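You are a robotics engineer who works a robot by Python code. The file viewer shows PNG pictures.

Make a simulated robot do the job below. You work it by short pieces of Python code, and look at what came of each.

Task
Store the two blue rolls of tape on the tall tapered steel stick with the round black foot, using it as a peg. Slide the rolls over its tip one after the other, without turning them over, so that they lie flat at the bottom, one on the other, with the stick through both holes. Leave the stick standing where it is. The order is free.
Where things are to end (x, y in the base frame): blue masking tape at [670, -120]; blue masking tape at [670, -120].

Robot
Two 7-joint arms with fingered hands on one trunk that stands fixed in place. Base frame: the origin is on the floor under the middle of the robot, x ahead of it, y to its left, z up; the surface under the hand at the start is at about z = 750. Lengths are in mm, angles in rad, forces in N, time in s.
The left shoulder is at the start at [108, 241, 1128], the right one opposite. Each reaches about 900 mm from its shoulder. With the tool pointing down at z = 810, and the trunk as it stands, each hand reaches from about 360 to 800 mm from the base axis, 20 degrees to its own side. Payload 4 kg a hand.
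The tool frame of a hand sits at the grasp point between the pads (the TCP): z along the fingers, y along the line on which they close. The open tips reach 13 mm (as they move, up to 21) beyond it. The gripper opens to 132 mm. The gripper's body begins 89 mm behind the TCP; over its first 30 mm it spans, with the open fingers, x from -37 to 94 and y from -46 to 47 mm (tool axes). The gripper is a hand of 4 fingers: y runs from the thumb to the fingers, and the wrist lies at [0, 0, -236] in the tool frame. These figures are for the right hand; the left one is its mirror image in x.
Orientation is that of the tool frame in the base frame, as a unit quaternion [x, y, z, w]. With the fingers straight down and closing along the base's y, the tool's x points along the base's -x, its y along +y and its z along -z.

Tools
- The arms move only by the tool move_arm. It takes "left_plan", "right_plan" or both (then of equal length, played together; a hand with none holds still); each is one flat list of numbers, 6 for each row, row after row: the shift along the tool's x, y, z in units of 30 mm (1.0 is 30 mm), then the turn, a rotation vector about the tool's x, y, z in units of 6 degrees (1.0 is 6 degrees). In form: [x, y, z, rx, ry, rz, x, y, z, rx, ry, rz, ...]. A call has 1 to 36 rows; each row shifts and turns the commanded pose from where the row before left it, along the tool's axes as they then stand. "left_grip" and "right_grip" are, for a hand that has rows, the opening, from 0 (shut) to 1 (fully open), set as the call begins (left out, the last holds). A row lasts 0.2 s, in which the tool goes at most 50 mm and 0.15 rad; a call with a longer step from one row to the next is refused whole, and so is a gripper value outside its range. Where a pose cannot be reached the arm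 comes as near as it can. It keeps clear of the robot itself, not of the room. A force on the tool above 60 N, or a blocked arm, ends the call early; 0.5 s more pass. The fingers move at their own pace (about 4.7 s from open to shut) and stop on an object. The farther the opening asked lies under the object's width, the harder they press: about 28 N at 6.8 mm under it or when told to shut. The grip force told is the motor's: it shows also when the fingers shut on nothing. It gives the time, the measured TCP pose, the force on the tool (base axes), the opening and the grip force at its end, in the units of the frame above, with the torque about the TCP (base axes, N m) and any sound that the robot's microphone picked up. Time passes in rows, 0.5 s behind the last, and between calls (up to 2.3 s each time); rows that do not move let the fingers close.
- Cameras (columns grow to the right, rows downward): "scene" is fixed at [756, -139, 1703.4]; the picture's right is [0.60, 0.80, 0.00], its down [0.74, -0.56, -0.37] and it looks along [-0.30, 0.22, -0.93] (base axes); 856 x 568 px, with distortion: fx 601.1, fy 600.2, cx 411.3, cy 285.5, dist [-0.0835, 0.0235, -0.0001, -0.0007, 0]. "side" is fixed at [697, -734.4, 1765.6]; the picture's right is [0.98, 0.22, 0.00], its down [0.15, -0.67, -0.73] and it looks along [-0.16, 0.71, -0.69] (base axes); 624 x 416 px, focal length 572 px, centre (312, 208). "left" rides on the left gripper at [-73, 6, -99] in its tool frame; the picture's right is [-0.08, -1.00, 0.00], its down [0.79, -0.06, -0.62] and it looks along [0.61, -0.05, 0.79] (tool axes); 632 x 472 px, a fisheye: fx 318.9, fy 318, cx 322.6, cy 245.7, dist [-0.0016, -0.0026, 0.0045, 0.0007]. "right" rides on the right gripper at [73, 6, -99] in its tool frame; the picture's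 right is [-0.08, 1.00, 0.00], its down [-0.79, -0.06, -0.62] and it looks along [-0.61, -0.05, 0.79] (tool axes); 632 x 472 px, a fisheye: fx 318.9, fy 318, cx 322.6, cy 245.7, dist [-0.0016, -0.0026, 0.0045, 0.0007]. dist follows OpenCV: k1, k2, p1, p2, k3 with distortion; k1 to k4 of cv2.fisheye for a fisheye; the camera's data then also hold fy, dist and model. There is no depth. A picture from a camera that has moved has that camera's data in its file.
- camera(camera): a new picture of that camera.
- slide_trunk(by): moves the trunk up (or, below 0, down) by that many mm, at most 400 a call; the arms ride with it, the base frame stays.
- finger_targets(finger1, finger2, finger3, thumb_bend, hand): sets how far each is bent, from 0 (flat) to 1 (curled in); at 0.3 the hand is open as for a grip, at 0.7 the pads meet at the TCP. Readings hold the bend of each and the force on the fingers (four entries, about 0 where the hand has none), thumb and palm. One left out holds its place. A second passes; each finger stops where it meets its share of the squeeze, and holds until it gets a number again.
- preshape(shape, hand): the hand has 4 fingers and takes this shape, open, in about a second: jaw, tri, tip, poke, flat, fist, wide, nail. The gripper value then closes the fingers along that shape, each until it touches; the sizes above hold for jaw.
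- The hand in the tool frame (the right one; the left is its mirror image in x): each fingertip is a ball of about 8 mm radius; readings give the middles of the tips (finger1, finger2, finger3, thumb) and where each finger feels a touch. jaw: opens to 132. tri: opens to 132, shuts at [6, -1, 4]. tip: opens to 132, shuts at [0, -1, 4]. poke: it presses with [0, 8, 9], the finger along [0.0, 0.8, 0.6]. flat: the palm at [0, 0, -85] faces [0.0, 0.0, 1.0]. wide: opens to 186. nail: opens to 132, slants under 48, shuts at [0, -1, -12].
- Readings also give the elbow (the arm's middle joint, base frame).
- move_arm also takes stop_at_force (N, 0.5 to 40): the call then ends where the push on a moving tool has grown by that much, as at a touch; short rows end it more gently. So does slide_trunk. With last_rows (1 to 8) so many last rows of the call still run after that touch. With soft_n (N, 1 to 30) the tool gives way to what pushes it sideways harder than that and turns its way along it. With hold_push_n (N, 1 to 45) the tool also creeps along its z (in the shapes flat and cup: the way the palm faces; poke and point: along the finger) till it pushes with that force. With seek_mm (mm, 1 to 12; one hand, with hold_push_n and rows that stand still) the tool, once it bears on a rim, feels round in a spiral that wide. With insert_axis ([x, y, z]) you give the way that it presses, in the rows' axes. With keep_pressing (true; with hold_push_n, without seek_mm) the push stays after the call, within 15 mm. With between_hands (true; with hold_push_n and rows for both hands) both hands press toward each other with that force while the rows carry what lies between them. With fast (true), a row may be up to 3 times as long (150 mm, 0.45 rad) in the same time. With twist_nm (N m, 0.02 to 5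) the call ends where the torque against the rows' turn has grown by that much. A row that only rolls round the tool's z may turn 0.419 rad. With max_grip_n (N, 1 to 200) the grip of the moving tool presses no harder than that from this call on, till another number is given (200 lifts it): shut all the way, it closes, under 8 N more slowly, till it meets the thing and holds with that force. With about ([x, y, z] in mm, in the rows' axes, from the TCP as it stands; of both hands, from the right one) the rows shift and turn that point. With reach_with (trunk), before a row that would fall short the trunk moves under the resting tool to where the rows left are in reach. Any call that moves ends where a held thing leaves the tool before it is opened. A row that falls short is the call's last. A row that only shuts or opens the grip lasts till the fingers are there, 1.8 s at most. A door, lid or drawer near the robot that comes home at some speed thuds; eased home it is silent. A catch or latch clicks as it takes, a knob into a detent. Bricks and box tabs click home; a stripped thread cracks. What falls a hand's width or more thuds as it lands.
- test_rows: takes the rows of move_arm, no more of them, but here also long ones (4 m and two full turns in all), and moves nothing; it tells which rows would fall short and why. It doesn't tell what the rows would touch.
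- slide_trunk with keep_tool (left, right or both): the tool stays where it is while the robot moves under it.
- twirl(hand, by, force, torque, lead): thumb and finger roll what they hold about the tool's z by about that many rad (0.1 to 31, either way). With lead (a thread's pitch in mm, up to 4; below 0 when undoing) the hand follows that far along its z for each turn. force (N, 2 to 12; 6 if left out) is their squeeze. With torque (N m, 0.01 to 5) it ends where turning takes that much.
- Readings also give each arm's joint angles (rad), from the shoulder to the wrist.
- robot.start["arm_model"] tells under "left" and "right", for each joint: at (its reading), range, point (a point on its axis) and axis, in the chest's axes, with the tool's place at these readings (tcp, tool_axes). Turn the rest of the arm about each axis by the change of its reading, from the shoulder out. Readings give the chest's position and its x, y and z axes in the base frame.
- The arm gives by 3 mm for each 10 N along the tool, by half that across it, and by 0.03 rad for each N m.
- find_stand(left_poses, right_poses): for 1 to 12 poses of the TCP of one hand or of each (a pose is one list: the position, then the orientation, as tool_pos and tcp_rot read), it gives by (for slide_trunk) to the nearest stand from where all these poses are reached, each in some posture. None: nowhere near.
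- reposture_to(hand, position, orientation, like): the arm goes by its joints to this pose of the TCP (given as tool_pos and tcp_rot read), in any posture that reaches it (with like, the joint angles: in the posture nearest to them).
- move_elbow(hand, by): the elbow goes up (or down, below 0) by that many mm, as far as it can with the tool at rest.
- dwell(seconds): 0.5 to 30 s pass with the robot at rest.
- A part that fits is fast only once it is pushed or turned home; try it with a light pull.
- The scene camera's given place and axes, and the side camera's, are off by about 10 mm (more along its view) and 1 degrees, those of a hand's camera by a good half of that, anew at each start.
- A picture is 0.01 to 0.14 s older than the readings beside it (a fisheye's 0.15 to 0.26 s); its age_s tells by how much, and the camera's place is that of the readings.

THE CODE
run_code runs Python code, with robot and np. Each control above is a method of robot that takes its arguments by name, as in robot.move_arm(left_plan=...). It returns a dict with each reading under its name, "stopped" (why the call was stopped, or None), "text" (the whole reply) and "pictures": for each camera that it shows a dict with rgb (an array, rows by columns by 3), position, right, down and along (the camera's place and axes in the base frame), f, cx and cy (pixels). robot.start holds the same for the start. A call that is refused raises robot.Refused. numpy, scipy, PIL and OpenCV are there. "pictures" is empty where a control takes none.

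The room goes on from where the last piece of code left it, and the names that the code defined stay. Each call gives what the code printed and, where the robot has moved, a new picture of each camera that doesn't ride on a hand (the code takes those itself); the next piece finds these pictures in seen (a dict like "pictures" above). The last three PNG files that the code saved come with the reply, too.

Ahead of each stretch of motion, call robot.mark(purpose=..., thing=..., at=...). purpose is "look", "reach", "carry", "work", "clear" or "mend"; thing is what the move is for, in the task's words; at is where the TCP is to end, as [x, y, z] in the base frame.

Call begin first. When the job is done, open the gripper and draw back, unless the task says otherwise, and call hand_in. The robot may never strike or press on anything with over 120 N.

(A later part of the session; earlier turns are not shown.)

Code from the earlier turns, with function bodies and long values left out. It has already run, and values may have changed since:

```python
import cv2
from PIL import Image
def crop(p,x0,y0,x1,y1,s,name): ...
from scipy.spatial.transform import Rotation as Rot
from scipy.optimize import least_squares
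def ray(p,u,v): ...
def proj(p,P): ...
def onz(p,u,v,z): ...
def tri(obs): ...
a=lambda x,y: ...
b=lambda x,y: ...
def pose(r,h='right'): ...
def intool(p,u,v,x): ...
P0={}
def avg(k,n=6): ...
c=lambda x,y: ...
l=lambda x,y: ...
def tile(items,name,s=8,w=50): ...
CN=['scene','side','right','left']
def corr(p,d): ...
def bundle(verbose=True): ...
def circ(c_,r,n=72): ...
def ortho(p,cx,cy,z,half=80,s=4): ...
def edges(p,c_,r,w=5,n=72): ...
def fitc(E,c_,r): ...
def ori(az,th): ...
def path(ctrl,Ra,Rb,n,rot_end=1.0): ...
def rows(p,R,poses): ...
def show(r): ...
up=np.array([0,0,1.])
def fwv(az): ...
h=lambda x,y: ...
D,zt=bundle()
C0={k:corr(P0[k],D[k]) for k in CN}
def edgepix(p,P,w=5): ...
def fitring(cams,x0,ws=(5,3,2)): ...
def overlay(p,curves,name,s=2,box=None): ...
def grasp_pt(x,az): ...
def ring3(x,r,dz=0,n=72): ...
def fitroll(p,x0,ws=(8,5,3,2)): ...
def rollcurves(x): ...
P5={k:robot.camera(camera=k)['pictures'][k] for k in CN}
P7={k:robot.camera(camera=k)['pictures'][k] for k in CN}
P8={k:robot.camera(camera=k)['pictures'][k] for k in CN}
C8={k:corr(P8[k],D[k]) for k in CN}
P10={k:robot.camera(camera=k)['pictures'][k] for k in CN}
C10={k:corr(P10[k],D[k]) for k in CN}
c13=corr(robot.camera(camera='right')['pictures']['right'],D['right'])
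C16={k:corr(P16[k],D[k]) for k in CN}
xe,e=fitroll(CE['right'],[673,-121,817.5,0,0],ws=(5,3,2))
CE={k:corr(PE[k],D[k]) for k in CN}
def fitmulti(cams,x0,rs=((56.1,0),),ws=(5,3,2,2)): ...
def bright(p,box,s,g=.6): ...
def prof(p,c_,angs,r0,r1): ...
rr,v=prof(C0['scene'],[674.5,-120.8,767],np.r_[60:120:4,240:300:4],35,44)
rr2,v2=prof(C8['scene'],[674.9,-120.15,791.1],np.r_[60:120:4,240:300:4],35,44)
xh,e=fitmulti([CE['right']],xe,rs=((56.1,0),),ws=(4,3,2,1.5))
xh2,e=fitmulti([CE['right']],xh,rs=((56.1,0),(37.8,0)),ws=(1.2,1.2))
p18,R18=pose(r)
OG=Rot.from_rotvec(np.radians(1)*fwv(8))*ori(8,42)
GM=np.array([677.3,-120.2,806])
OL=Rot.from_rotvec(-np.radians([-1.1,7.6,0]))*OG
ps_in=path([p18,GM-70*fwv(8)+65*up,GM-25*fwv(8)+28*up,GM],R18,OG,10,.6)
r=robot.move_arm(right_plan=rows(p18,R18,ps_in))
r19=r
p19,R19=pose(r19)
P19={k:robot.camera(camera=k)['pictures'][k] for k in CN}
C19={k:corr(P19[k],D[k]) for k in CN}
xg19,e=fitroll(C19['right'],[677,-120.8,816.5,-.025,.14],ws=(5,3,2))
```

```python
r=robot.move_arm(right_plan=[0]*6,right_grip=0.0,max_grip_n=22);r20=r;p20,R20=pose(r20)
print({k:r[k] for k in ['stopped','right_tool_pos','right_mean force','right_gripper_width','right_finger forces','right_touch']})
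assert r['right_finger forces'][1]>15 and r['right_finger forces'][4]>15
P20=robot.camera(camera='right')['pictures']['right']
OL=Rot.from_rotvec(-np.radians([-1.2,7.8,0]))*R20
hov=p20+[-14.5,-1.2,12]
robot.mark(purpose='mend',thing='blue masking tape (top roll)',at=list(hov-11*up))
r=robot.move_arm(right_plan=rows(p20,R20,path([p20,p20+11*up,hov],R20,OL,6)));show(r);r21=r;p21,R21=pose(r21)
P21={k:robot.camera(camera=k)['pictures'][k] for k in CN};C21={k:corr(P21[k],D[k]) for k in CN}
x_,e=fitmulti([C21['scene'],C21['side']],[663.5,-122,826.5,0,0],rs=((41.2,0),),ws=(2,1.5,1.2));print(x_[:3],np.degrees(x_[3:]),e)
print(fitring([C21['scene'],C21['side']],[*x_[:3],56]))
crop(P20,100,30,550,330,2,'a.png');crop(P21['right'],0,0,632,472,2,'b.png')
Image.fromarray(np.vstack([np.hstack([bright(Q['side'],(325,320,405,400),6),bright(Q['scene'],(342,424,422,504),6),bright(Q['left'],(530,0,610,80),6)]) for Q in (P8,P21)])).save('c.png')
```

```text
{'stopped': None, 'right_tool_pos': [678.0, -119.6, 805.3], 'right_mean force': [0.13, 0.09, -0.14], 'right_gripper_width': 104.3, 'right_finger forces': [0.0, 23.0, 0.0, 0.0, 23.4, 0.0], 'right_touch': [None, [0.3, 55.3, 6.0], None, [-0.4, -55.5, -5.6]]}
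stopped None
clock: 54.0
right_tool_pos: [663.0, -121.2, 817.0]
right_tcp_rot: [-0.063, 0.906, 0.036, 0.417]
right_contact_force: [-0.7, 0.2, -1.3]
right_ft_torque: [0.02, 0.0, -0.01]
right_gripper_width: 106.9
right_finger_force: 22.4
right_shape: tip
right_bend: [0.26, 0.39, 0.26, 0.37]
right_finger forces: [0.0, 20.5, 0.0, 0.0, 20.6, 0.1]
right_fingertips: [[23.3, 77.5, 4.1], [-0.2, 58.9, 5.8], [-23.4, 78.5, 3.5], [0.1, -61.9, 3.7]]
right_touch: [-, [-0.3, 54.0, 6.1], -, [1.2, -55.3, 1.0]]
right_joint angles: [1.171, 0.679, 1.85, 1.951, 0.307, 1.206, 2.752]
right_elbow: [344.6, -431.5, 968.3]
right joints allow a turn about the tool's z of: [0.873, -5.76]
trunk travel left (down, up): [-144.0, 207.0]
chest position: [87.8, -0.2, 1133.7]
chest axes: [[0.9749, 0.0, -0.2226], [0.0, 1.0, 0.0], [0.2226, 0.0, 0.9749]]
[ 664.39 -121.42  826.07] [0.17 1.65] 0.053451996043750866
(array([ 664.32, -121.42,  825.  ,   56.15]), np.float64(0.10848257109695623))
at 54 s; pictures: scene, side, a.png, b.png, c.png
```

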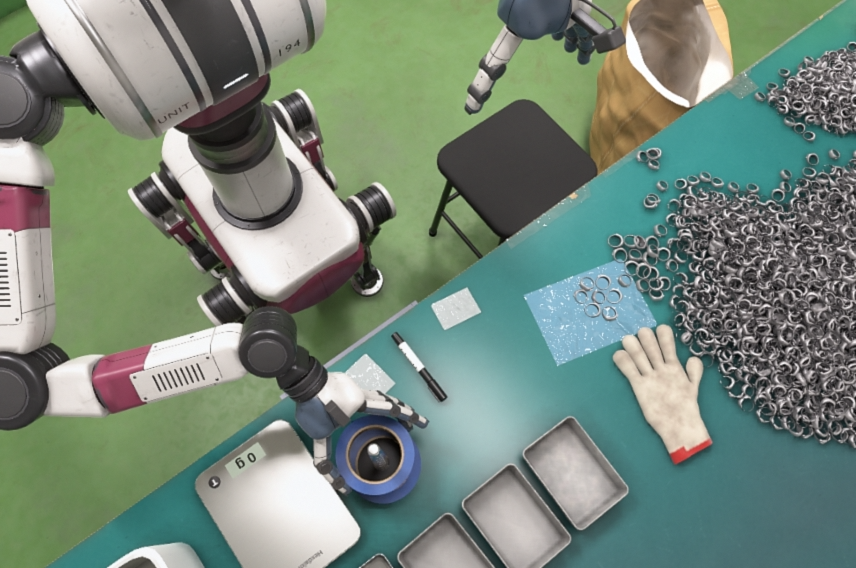

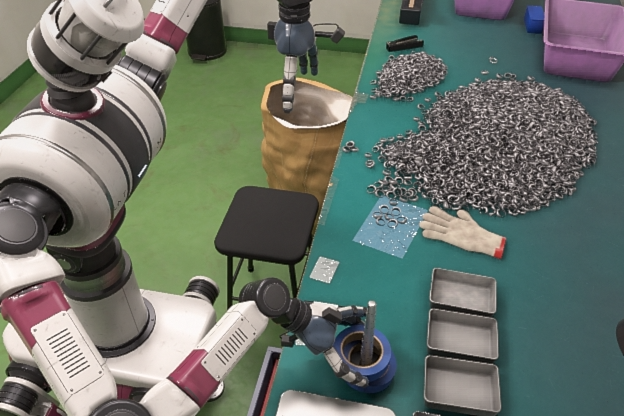

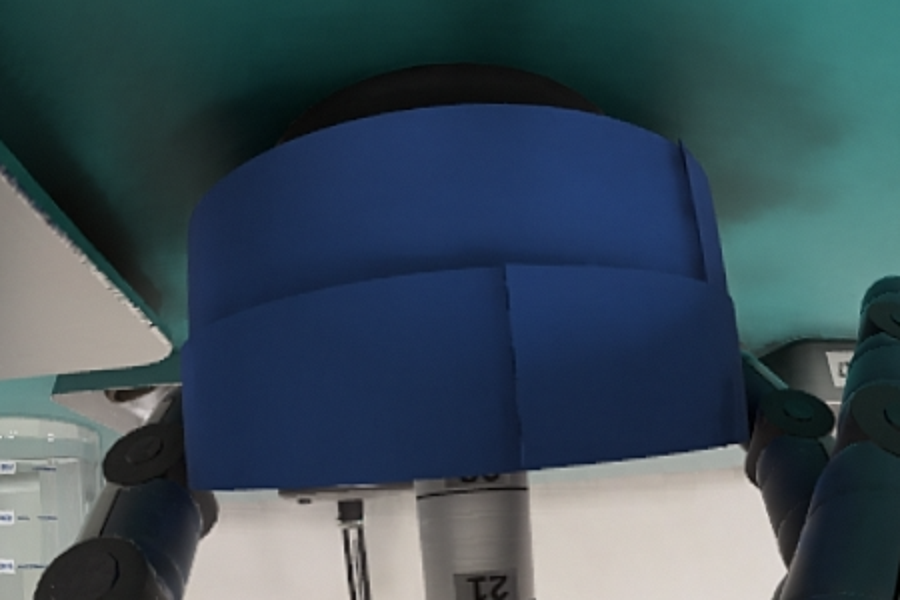

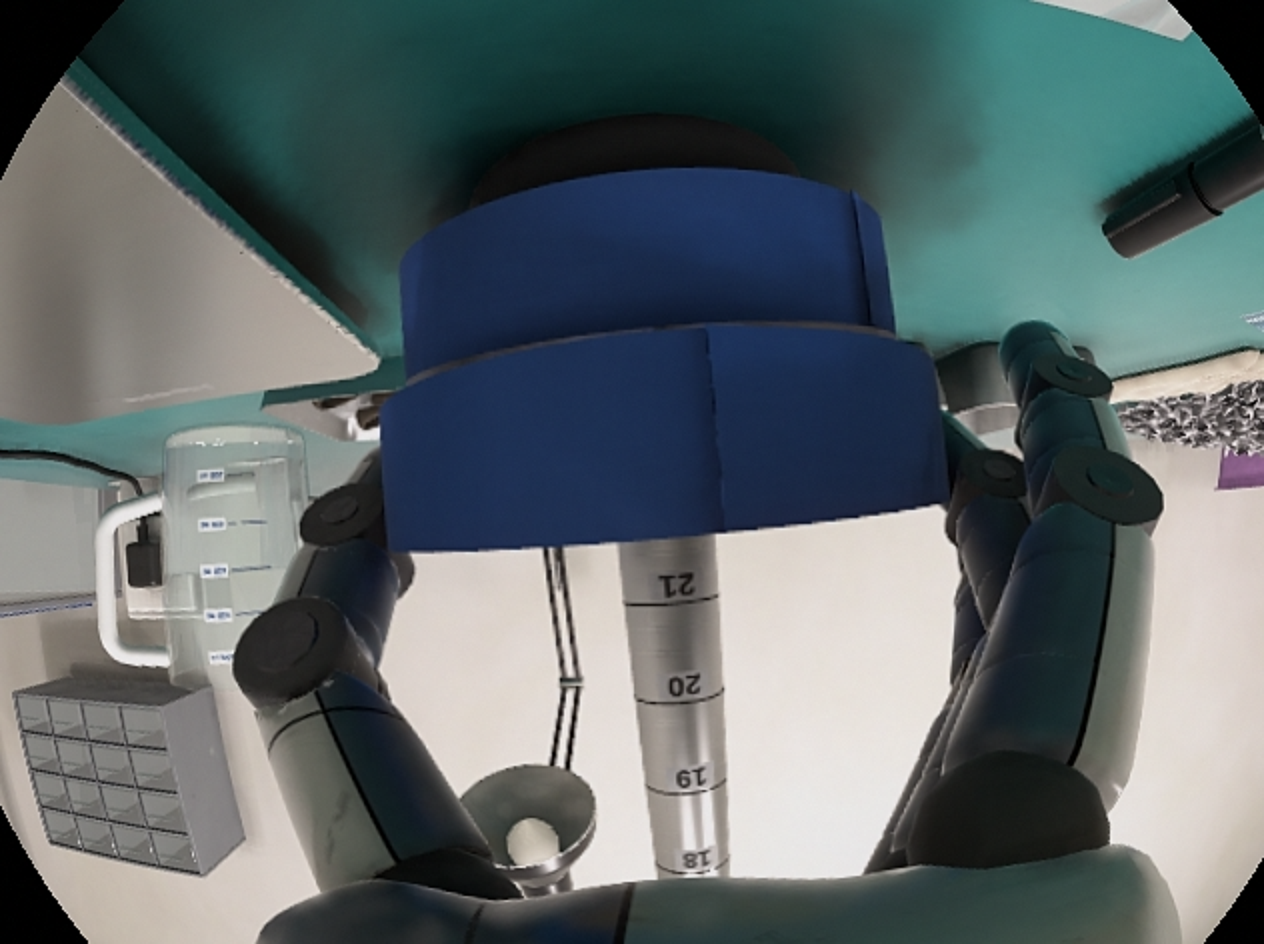

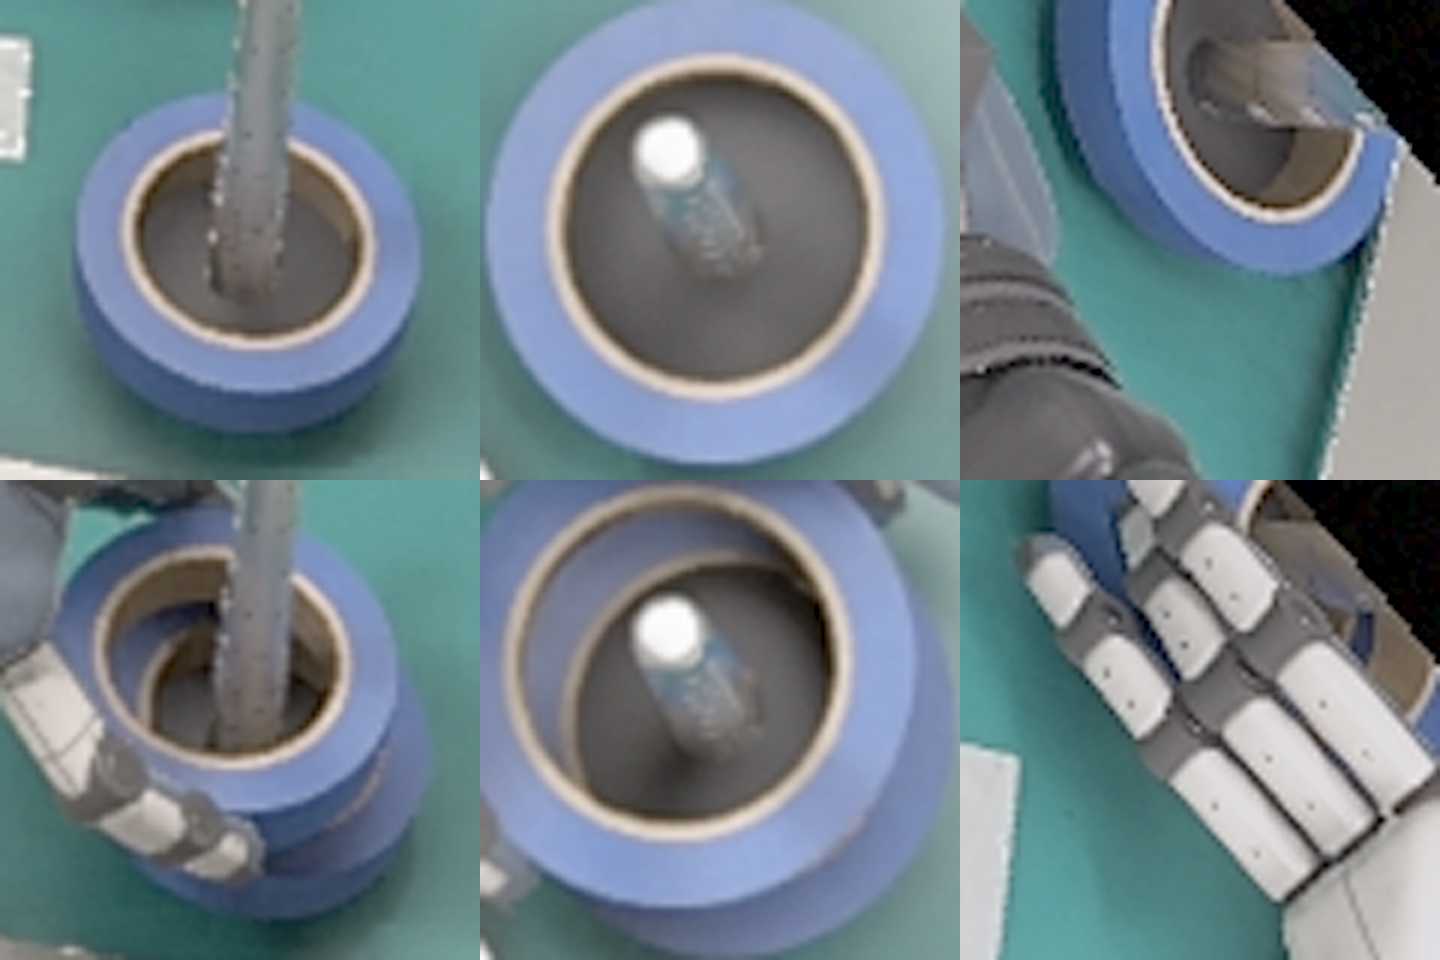

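```python
zs=[1.5,3,4.2,5.3,6.3,7.2,8,8.7,9.3,9.8,10.3,10.7]
ps=[(p21-z*up,Rot.from_rotvec(np.radians([0,-1.2*min(1,z/6),0]))*R21) for z in zs]
r=robot.move_arm(right_plan=rows(p21,R21,ps)+[0.]*12,stop_at_force=3.0);show(r);r22=r;p22,R22=pose(r22)
P22={k:robot.camera(camera=k)['pictures'][k] for k in CN};C22={k:corr(P22[k],D[k]) for k in CN}
x_,e=fitmulti([C22['scene'],C22['side']],[664.3,-121.4,p22[2]+8.7,0,0.02],rs=((41.2,0),),ws=(2,1.5,1.2));print(x_[:3],np.degrees(x_[3:]),e)
crop(P22['right'],0,0,632,472,2,'b.png')
Image.fromarray(np.vstack([np.hstack([bright(Q['side'],(325,320,405,400),6),bright(Q['scene'],(342,424,422,504),6),bright(Q['left'],(530,0,610,80),6)]) for Q in (P8,P22)])).save('c.png')
```

```text
stopped None
clock: 57.0
right_tool_pos: [663.1, -121.5, 805.9]
right_tcp_rot: [-0.062, 0.901, 0.038, 0.427]
right_contact_force: [0.6, 0.3, -0.1]
right_mean force: [-0.23, 0.0, -0.17]
right_ft_torque: [0.04, 0.01, -0.01]
right_gripper_width: 106.9
right_finger_force: 21.9
right_shape: tip
right_bend: [0.26, 0.39, 0.26, 0.37]
right_finger forces: [0.0, 20.3, 0.0, 0.0, 20.5, 0.0]
right_fingertips: [[23.3, 77.5, 4.1], [-0.2, 58.9, 5.8], [-23.4, 78.5, 3.5], [0.1, -61.9, 3.7]]
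right_touch: [-, [0.4, 53.9, 5.7], -, [0.8, -55.2, 0.5]]
right_joint angles: [1.145, 0.681, 1.841, 1.943, 0.251, 1.178, 2.777]
right_elbow: [342.3, -431.9, 962.2]
right joints allow a turn about the tool's z of: [0.873, -5.585]
trunk travel left (down, up): [-144.0, 207.0]
chest position: [87.7, -0.2, 1133.7]
chest axes: [[0.9749, 0.0, -0.2225], [0.0, 1.0, 0.0], [0.2225, 0.0, 0.9749]]
[ 663.92 -121.41  816.72] [0.54 1.47] 0.05183799464263278
at 57 s; pictures: scene, side, b.png, c.png
```

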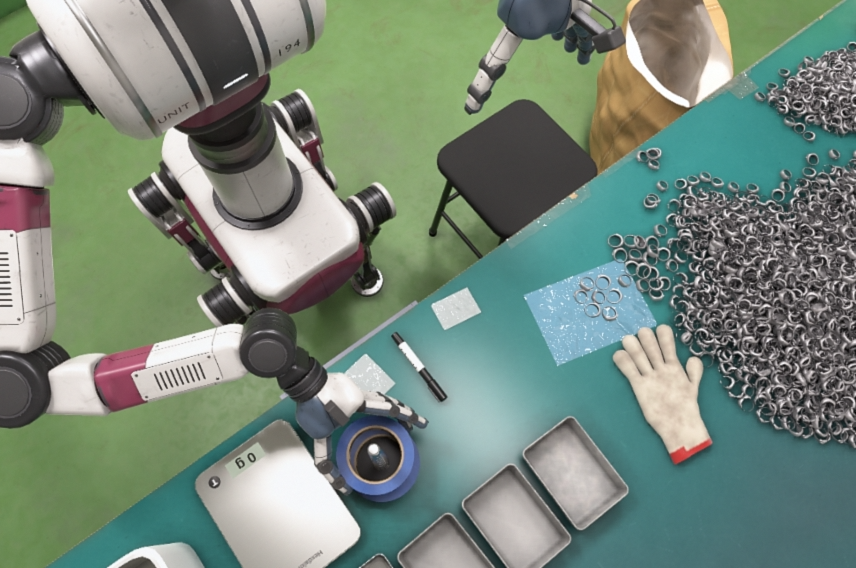

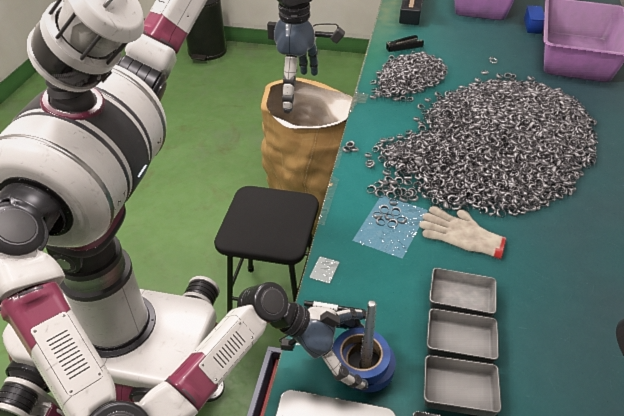

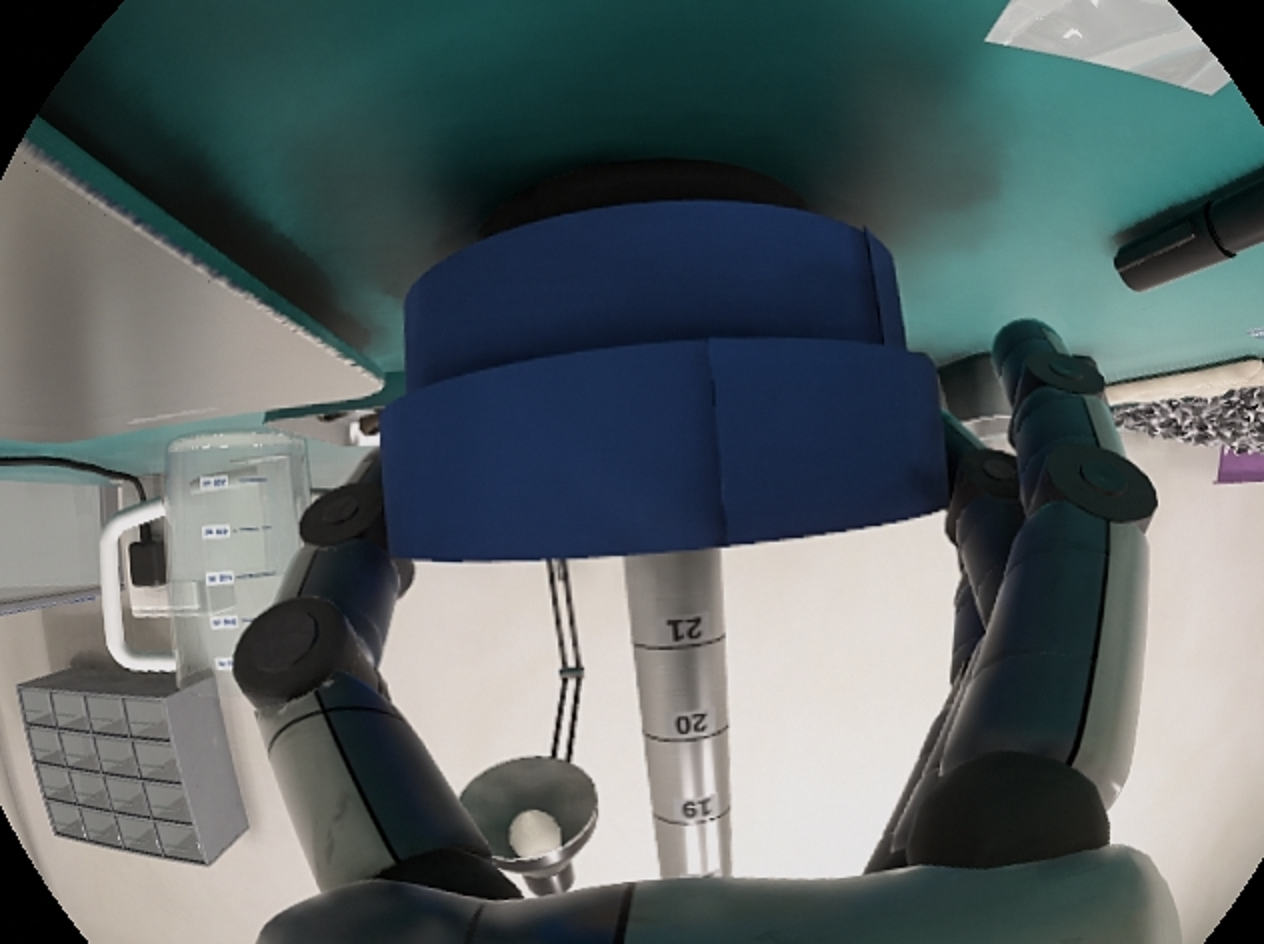

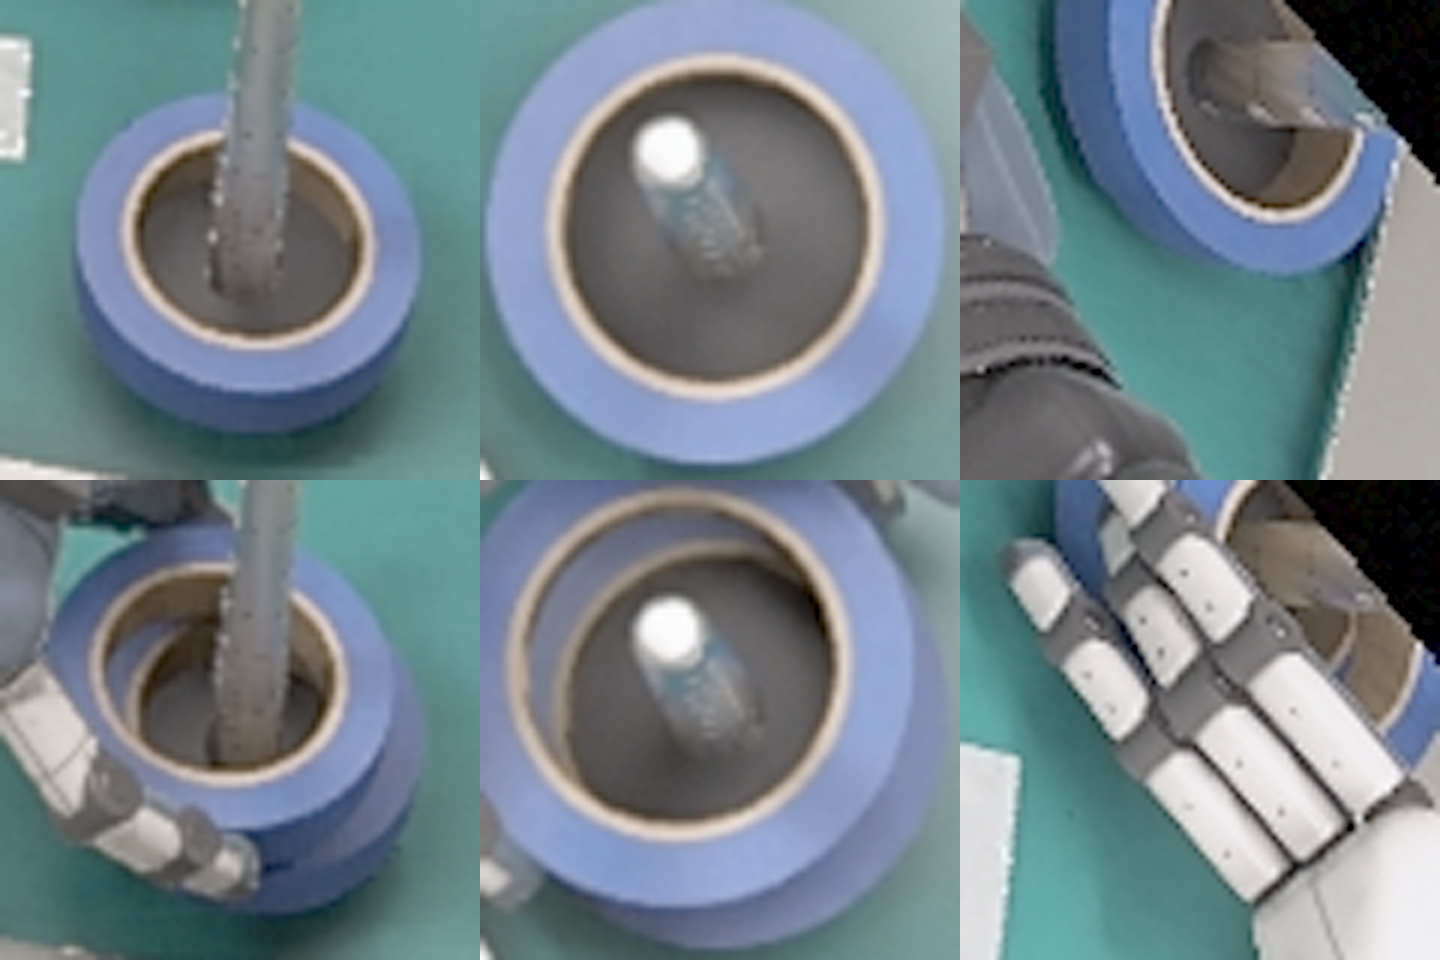

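```python
def lowerfit(C,x0):
    # visible parts of the lower roll: far top edge (scene, side), bottom edge (side, hand camera)
    t=np.arange(72)*5;inr=lambda a_,b_:((t-a_)%360)<=((b_-a_)%360)
    parts=[(C['scene'],0,inr(-50,50)),(C['side'],0,inr(-40,35)),(C['side'],-24.2,inr(-110,-20)),(C['right'],-24.2,inr(135,240))]
    x=np.array(x0,float)
    for w in (3,2,1.5):
        E=[(p,dz,m,*edgepix(p,ring3(x,56.1,dz),w*(4 if p.get('model')=='fisheye' else .7))) for p,dz,m in parts]
        s=least_squares(lambda x:np.concatenate([((proj(p,ring3(x,56.1,dz))-e)*n_).sum(1)[m]*(.05 if p.get('model')=='fisheye' else 1) for p,dz,m,e,n_,g in E]),x,loss='cauchy',f_scale=.3,x_scale=[1,1,1,.02,.02]);x=s.x
    return np.r_[x[:3],np.degrees(x[3:])],np.median(abs(s.fun))
print('lower before',lowerfit(C21,[678,-120,790,0,.13]),'now',lowerfit(C22,[675.8,-120.2,791,0,.05]))
zs=[.5,1,1.5,2,2.3]
ps=[(p22-z*up,Rot.from_rotvec(np.radians([0,-1.5*min(1,z/2),0]))*R22) for z in zs]
r=robot.move_arm(right_plan=rows(p22,R22,ps)+[0.]*12,stop_at_force=2.0);show(r);r23=r;p23,R23=pose(r23)
P23={k:robot.camera(camera=k)['pictures'][k] for k in CN};C23={k:corr(P23[k],D[k]) for k in CN}
x_,e=fitmulti([C23['scene'],C23['side']],[663.9,-121.4,815.5,0,0.02],rs=((41.2,0),),ws=(2,1.5,1.2));print('top',x_[:3],np.degrees(x_[3:]),e)
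print('lower',lowerfit(C23,[675.2,-120.2,791,0,.03]))
crop(P23['right'],0,0,632,472,2,'b.png')
Image.fromarray(np.vstack([np.hstack([bright(Q['side'],(325,320,405,400),6),bright(Q['scene'],(342,424,422,504),6),bright(Q['left'],(530,0,610,80),6)]) for Q in (P8,P23)])).save('c.png')
```

```text
lower before (array([ 679.28, -119.63,  787.24,   -1.35,    7.35]), np.float64(0.07155665413796009)) now (array([ 676.36, -120.08,  790.13,   -0.87,    1.33]), np.float64(0.05503382600164793))
stopped stopped in row 3 (right hand): the force on the tool changed by as much as was asked; the commanded pose now lies on the row's line, as far along as the tool got
clock: 58.0
right_tool_pos: [662.9, -121.2, 805.9]
right_tcp_rot: [-0.063, 0.899, 0.037, 0.432]
right_contact_force: [-0.1, -0.1, 0.9]
right_ft_torque: [0.08, 0.05, -0.02]
right_gripper_width: 106.9
right_finger_force: 22.0
right_shape: tip
right_bend: [0.26, 0.39, 0.26, 0.37]
right_finger forces: [0.0, 20.3, 0.0, 0.0, 20.4, 0.0]
right_fingertips: [[23.3, 77.5, 4.1], [-0.2, 58.9, 5.8], [-23.4, 78.5, 3.5], [0.1, -61.9, 3.7]]
right_touch: [-, [0.3, 53.5, 5.4], -, [0.8, -55.3, -0.1]]
right_joint angles: [1.141, 0.681, 1.838, 1.946, 0.236, 1.176, 2.78]
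right_elbow: [342.3, -431.9, 962.2]
right joints allow a turn about the tool's z of: [0.873, -5.411]
trunk travel left (down, up): [-144.0, 207.0]
chest position: [87.6, -0.2, 1133.7]
chest axes: [[0.9749, 0.0, -0.2225], [0.0, 1.0, 0.0], [0.2225, 0.0, 0.9749]]
stopped in row 3 (right hand): the force on the tool changed by as much as was asked; the commanded pose now lies on the row's line, as far along as the tool got
top [ 663.79 -121.08  816.68] [0.39 1.31] 0.050374456475133
lower (array([ 676.14, -120.12,  790.25,   -0.32,    1.43]), np.float64(0.05781945937539882))
at 58 s; pictures: scene, side, b.png, c.png
```

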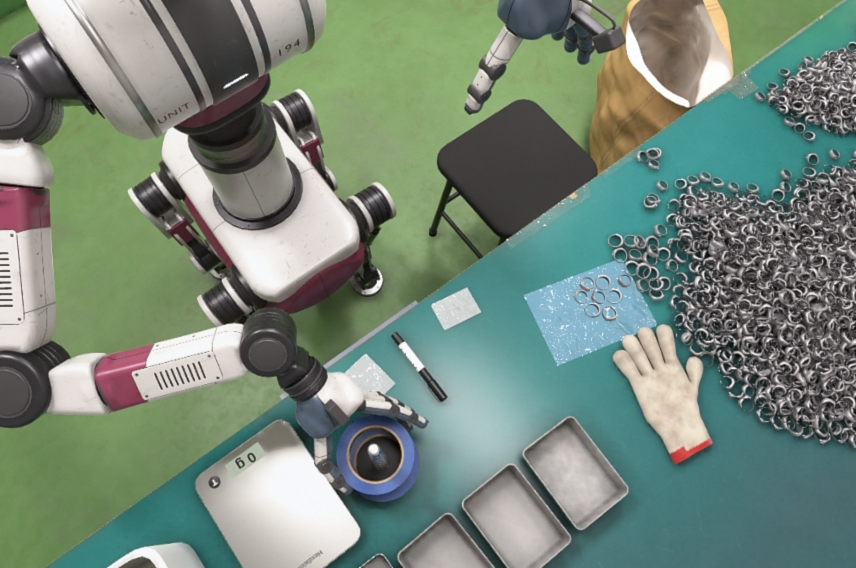

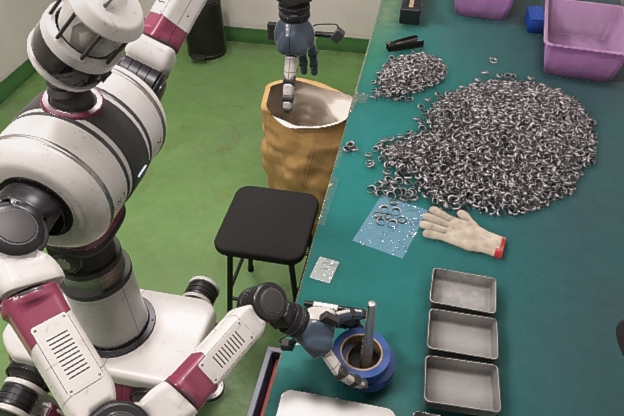

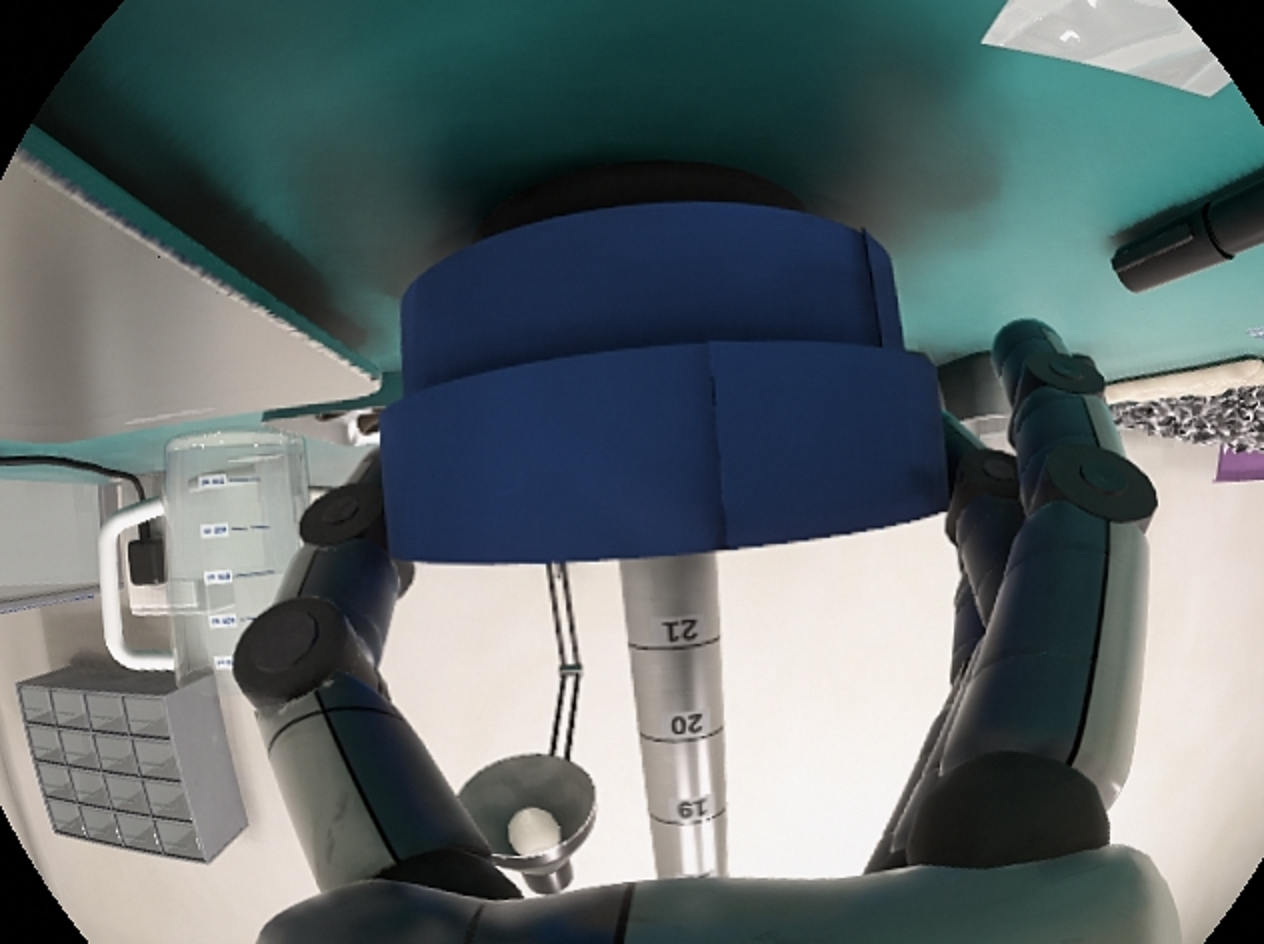

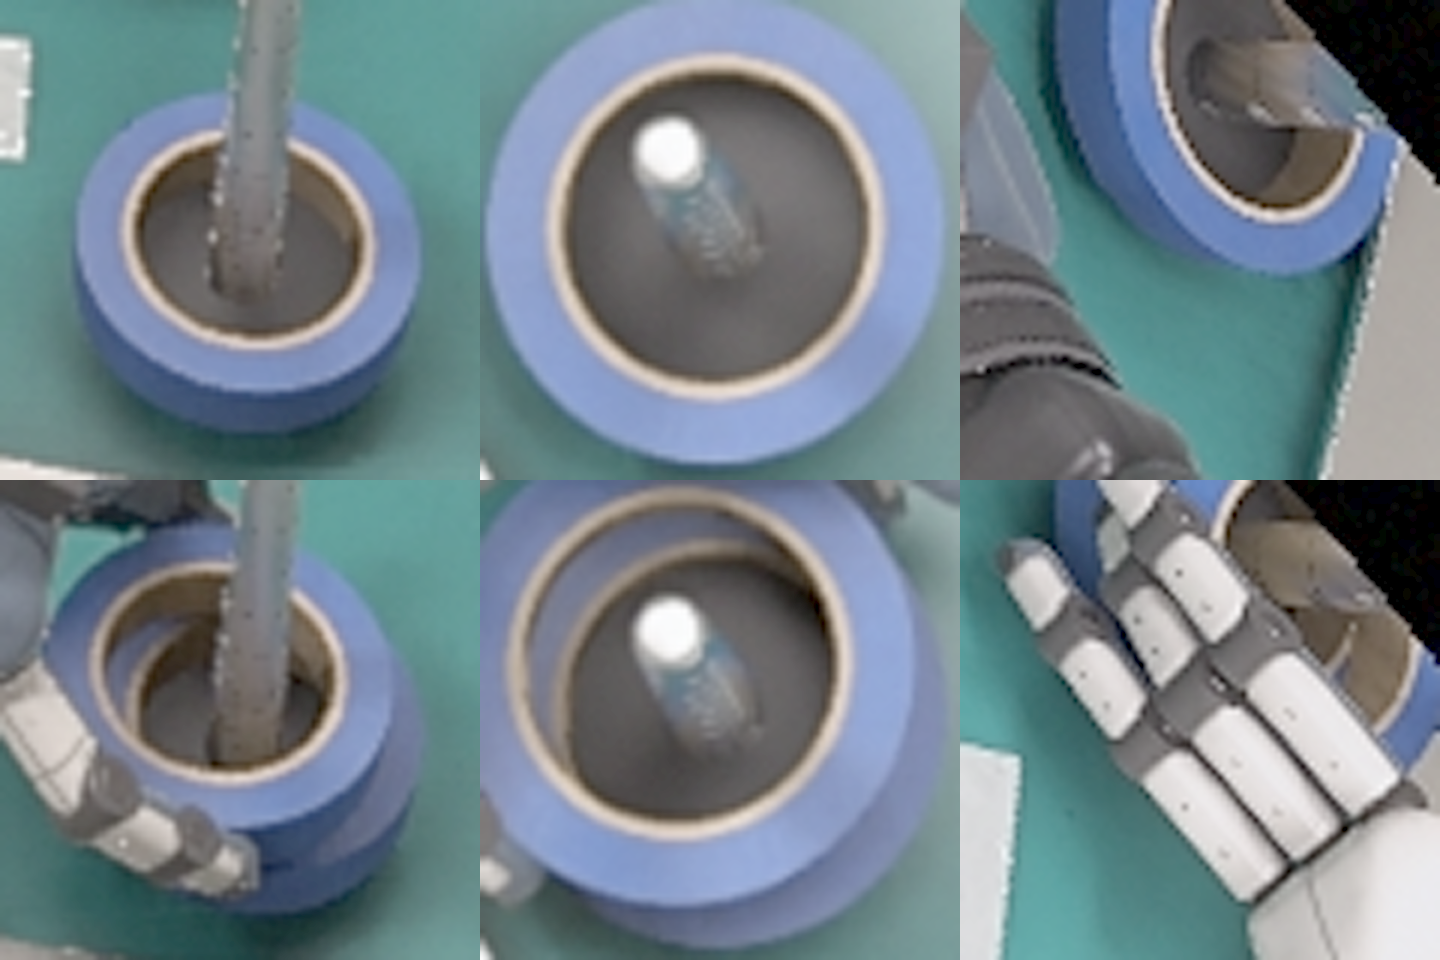

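```python
end=p23-120*fwv(8)+115*up
robot.mark(purpose='clear',thing='blue masking tape (top roll)',at=list(end))
r=robot.move_arm(right_plan=[0]*6,right_grip=1.0);r24=r;p24,R24=pose(r24)
print({k:r[k] for k in ['stopped','right_gripper_width','right_contact_force','right_finger forces']})
P24={k:robot.camera(camera=k)['pictures'][k] for k in CN};C24={k:corr(P24[k],D[k]) for k in CN}
x_,e=fitmulti([C24['scene'],C24['side']],[663.9,-121.2,816.3,0,0.02],rs=((41.2,0),),ws=(2,1.5,1.2));print('top',x_[:3],np.degrees(x_[3:]),e)
print('lower',lowerfit(C24,[675.8,-120.2,790.5,0,.03]))
crop(P24['right'],0,0,632,472,2,'b.png')
Image.fromarray(np.vstack([np.hstack([bright(Q['side'],(325,320,405,400),6),bright(Q['scene'],(335,415,425,495),6)]) for Q in (P23,P24)])).save('c.png')
```

```text
{'stopped': None, 'right_gripper_width': 132.4, 'right_contact_force': [0.1, 0.0, 0.4], 'right_finger forces': [0.1, 0.1, 0.0, 0.0, 0.0, 0.0]}
top [ 665.31 -120.82  816.29] [-0.39  7.28] 0.049991141599967245
lower (array([ 678.76, -119.92,  788.81,   -1.46,    8.28]), np.float64(0.06106805583357609))
at 60 s; pictures: scene, side, b.png, c.png
```

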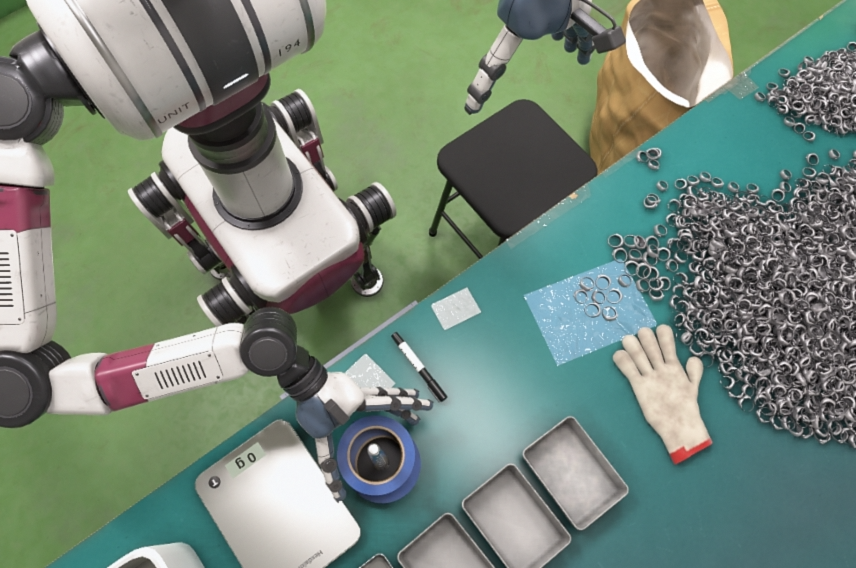

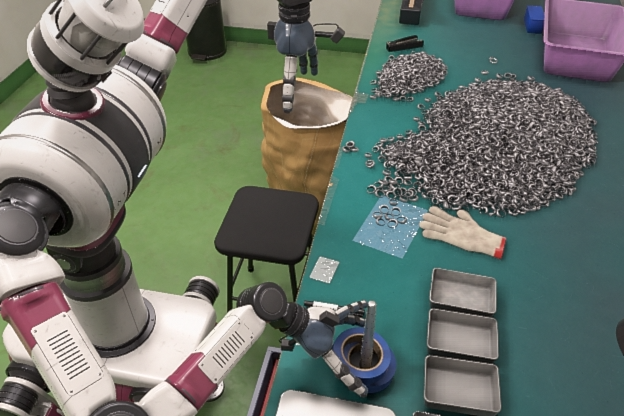

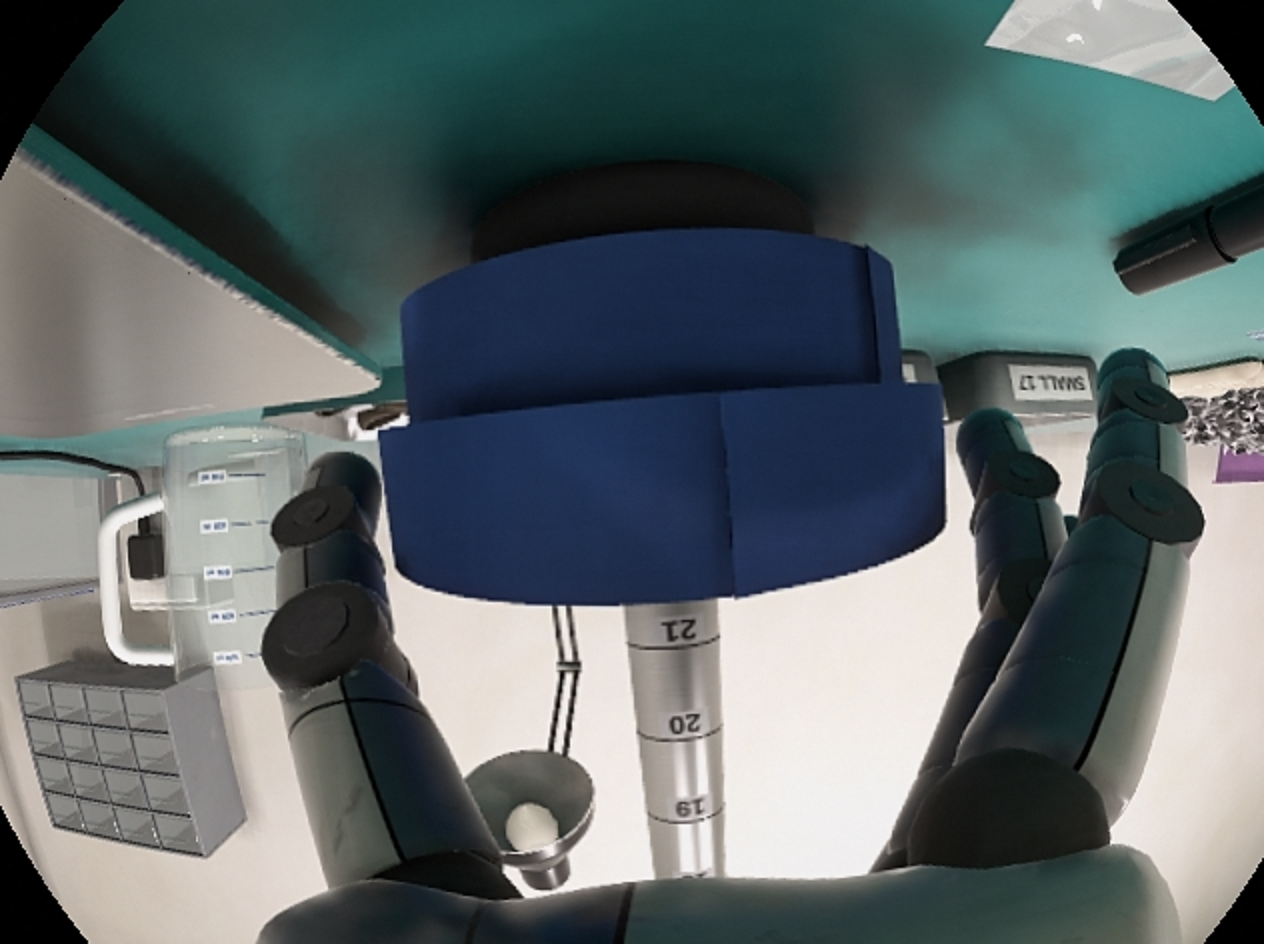

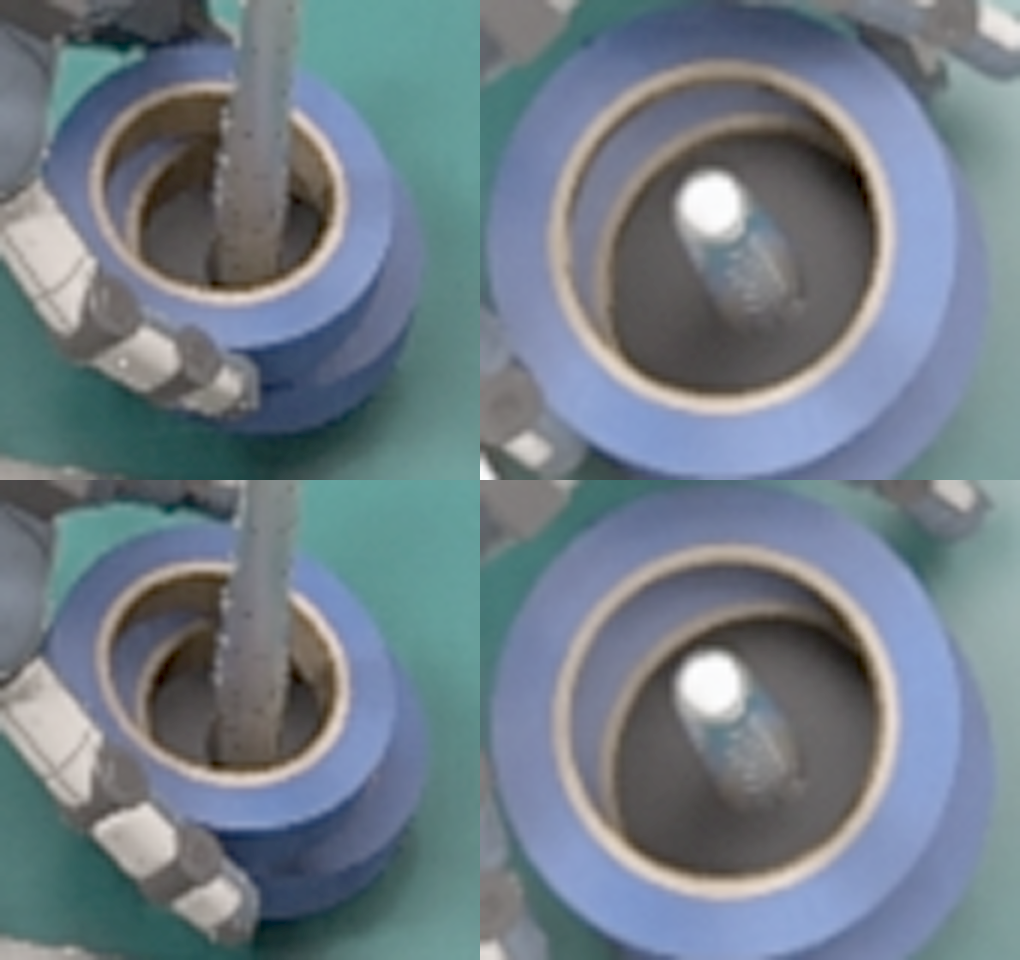

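```python
nrm=Rot.from_rotvec(np.radians([-1.1,7.7,0])).apply(up)
dest=p24+[16.3,1.2,-2.3]
robot.mark(purpose='mend',thing='blue masking tape (top roll)',at=list(dest))
r=robot.move_arm(right_plan=[0]*6,right_grip=0.0,max_grip_n=22);p25,R25=pose(r)
print({k:r[k] for k in ['stopped','right_tool_pos','right_mean force','right_gripper_width','right_finger forces','right_touch']})
assert r['right_finger forces'][1]>15 and r['right_finger forces'][4]>15
dest=p25+[16.3,1.2,-2.3]
ps=path([p25,p25+7*nrm,dest+7*nrm,dest],R25,R25,8)
r=robot.move_arm(right_plan=rows(p25,R25,ps)+[0.]*12);show(r);r26=r;p26,R26=pose(r26)
def look(xt0,xl0):
    P={k:robot.camera(camera=k)['pictures'][k] for k in CN};C={k:corr(P[k],D[k]) for k in CN}
    x_,e=fitmulti([C['scene'],C['side']],xt0,rs=((56.1,0),),ws=(3,2));x_,e=fitmulti([C['scene'],C['side']],x_,rs=((41.2,0),),ws=(1.5,1.2,1.2));print('top',x_[:3],np.degrees(x_[3:]),e)
    crop(P['right'],0,0,632,472,2,'b.png')
    Image.fromarray(np.hstack([bright(P['side'],(325,320,405,400),7),bright(P['scene'],(335,422,425,502),7)])).save('c.png')
    return P,C,x_
P26,C26,x26=look([681.8,-119.7,814,-.02,.13],None)
```

```text
{'stopped': None, 'right_tool_pos': [663.1, -121.2, 805.8], 'right_mean force': [-0.09, 0.02, 0.01], 'right_gripper_width': 103.4, 'right_finger forces': [0.1, 23.3, 0.1, 0.0, 23.6, 0.0], 'right_touch': [None, [-0.2, 53.8, 5.2], None, [-0.4, -55.7, -6.0]]}
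stopped None
clock: 63.6
right_tool_pos: [679.9, -120.2, 803.5]
right_tcp_rot: [-0.064, 0.898, 0.036, 0.433]
right_contact_force: [-0.2, 0.4, -0.3]
right_mean force: [0.01, -0.11, -0.73]
right_ft_torque: [0.01, -0.02, 0.0]
right_gripper_width: 105.5
right_finger_force: 21.9
right_shape: tip
right_bend: [0.26, 0.4, 0.27, 0.37]
right_finger forces: [0.0, 20.6, 0.0, 0.0, 20.8, 0.0]
right_fingertips: [[22.6, 77.6, 4.7], [0.1, 58.4, 5.1], [-22.7, 78.4, 2.8], [0.0, -62.2, 4.1]]
right_touch: [-, [-0.6, 53.6, 6.1], -, [0.3, -55.4, -0.5]]
right_joint angles: [1.155, 0.656, 1.838, 1.883, 0.246, 1.145, 2.763]
right_elbow: [343.7, -426.5, 957.7]
right joints allow a turn about the tool's z of: [0.873, -5.411]
trunk travel left (down, up): [-144.0, 207.0]
chest position: [87.7, -0.2, 1133.7]
chest axes: [[0.9749, 0.0, -0.2225], [0.0, 1.0, 0.0], [0.2225, 0.0, 0.9749]]
top [ 681.89 -119.74  813.74] [-0.81  8.2 ] 0.04820930509866135
at 64 s; pictures: scene, side, b.png, c.png
```

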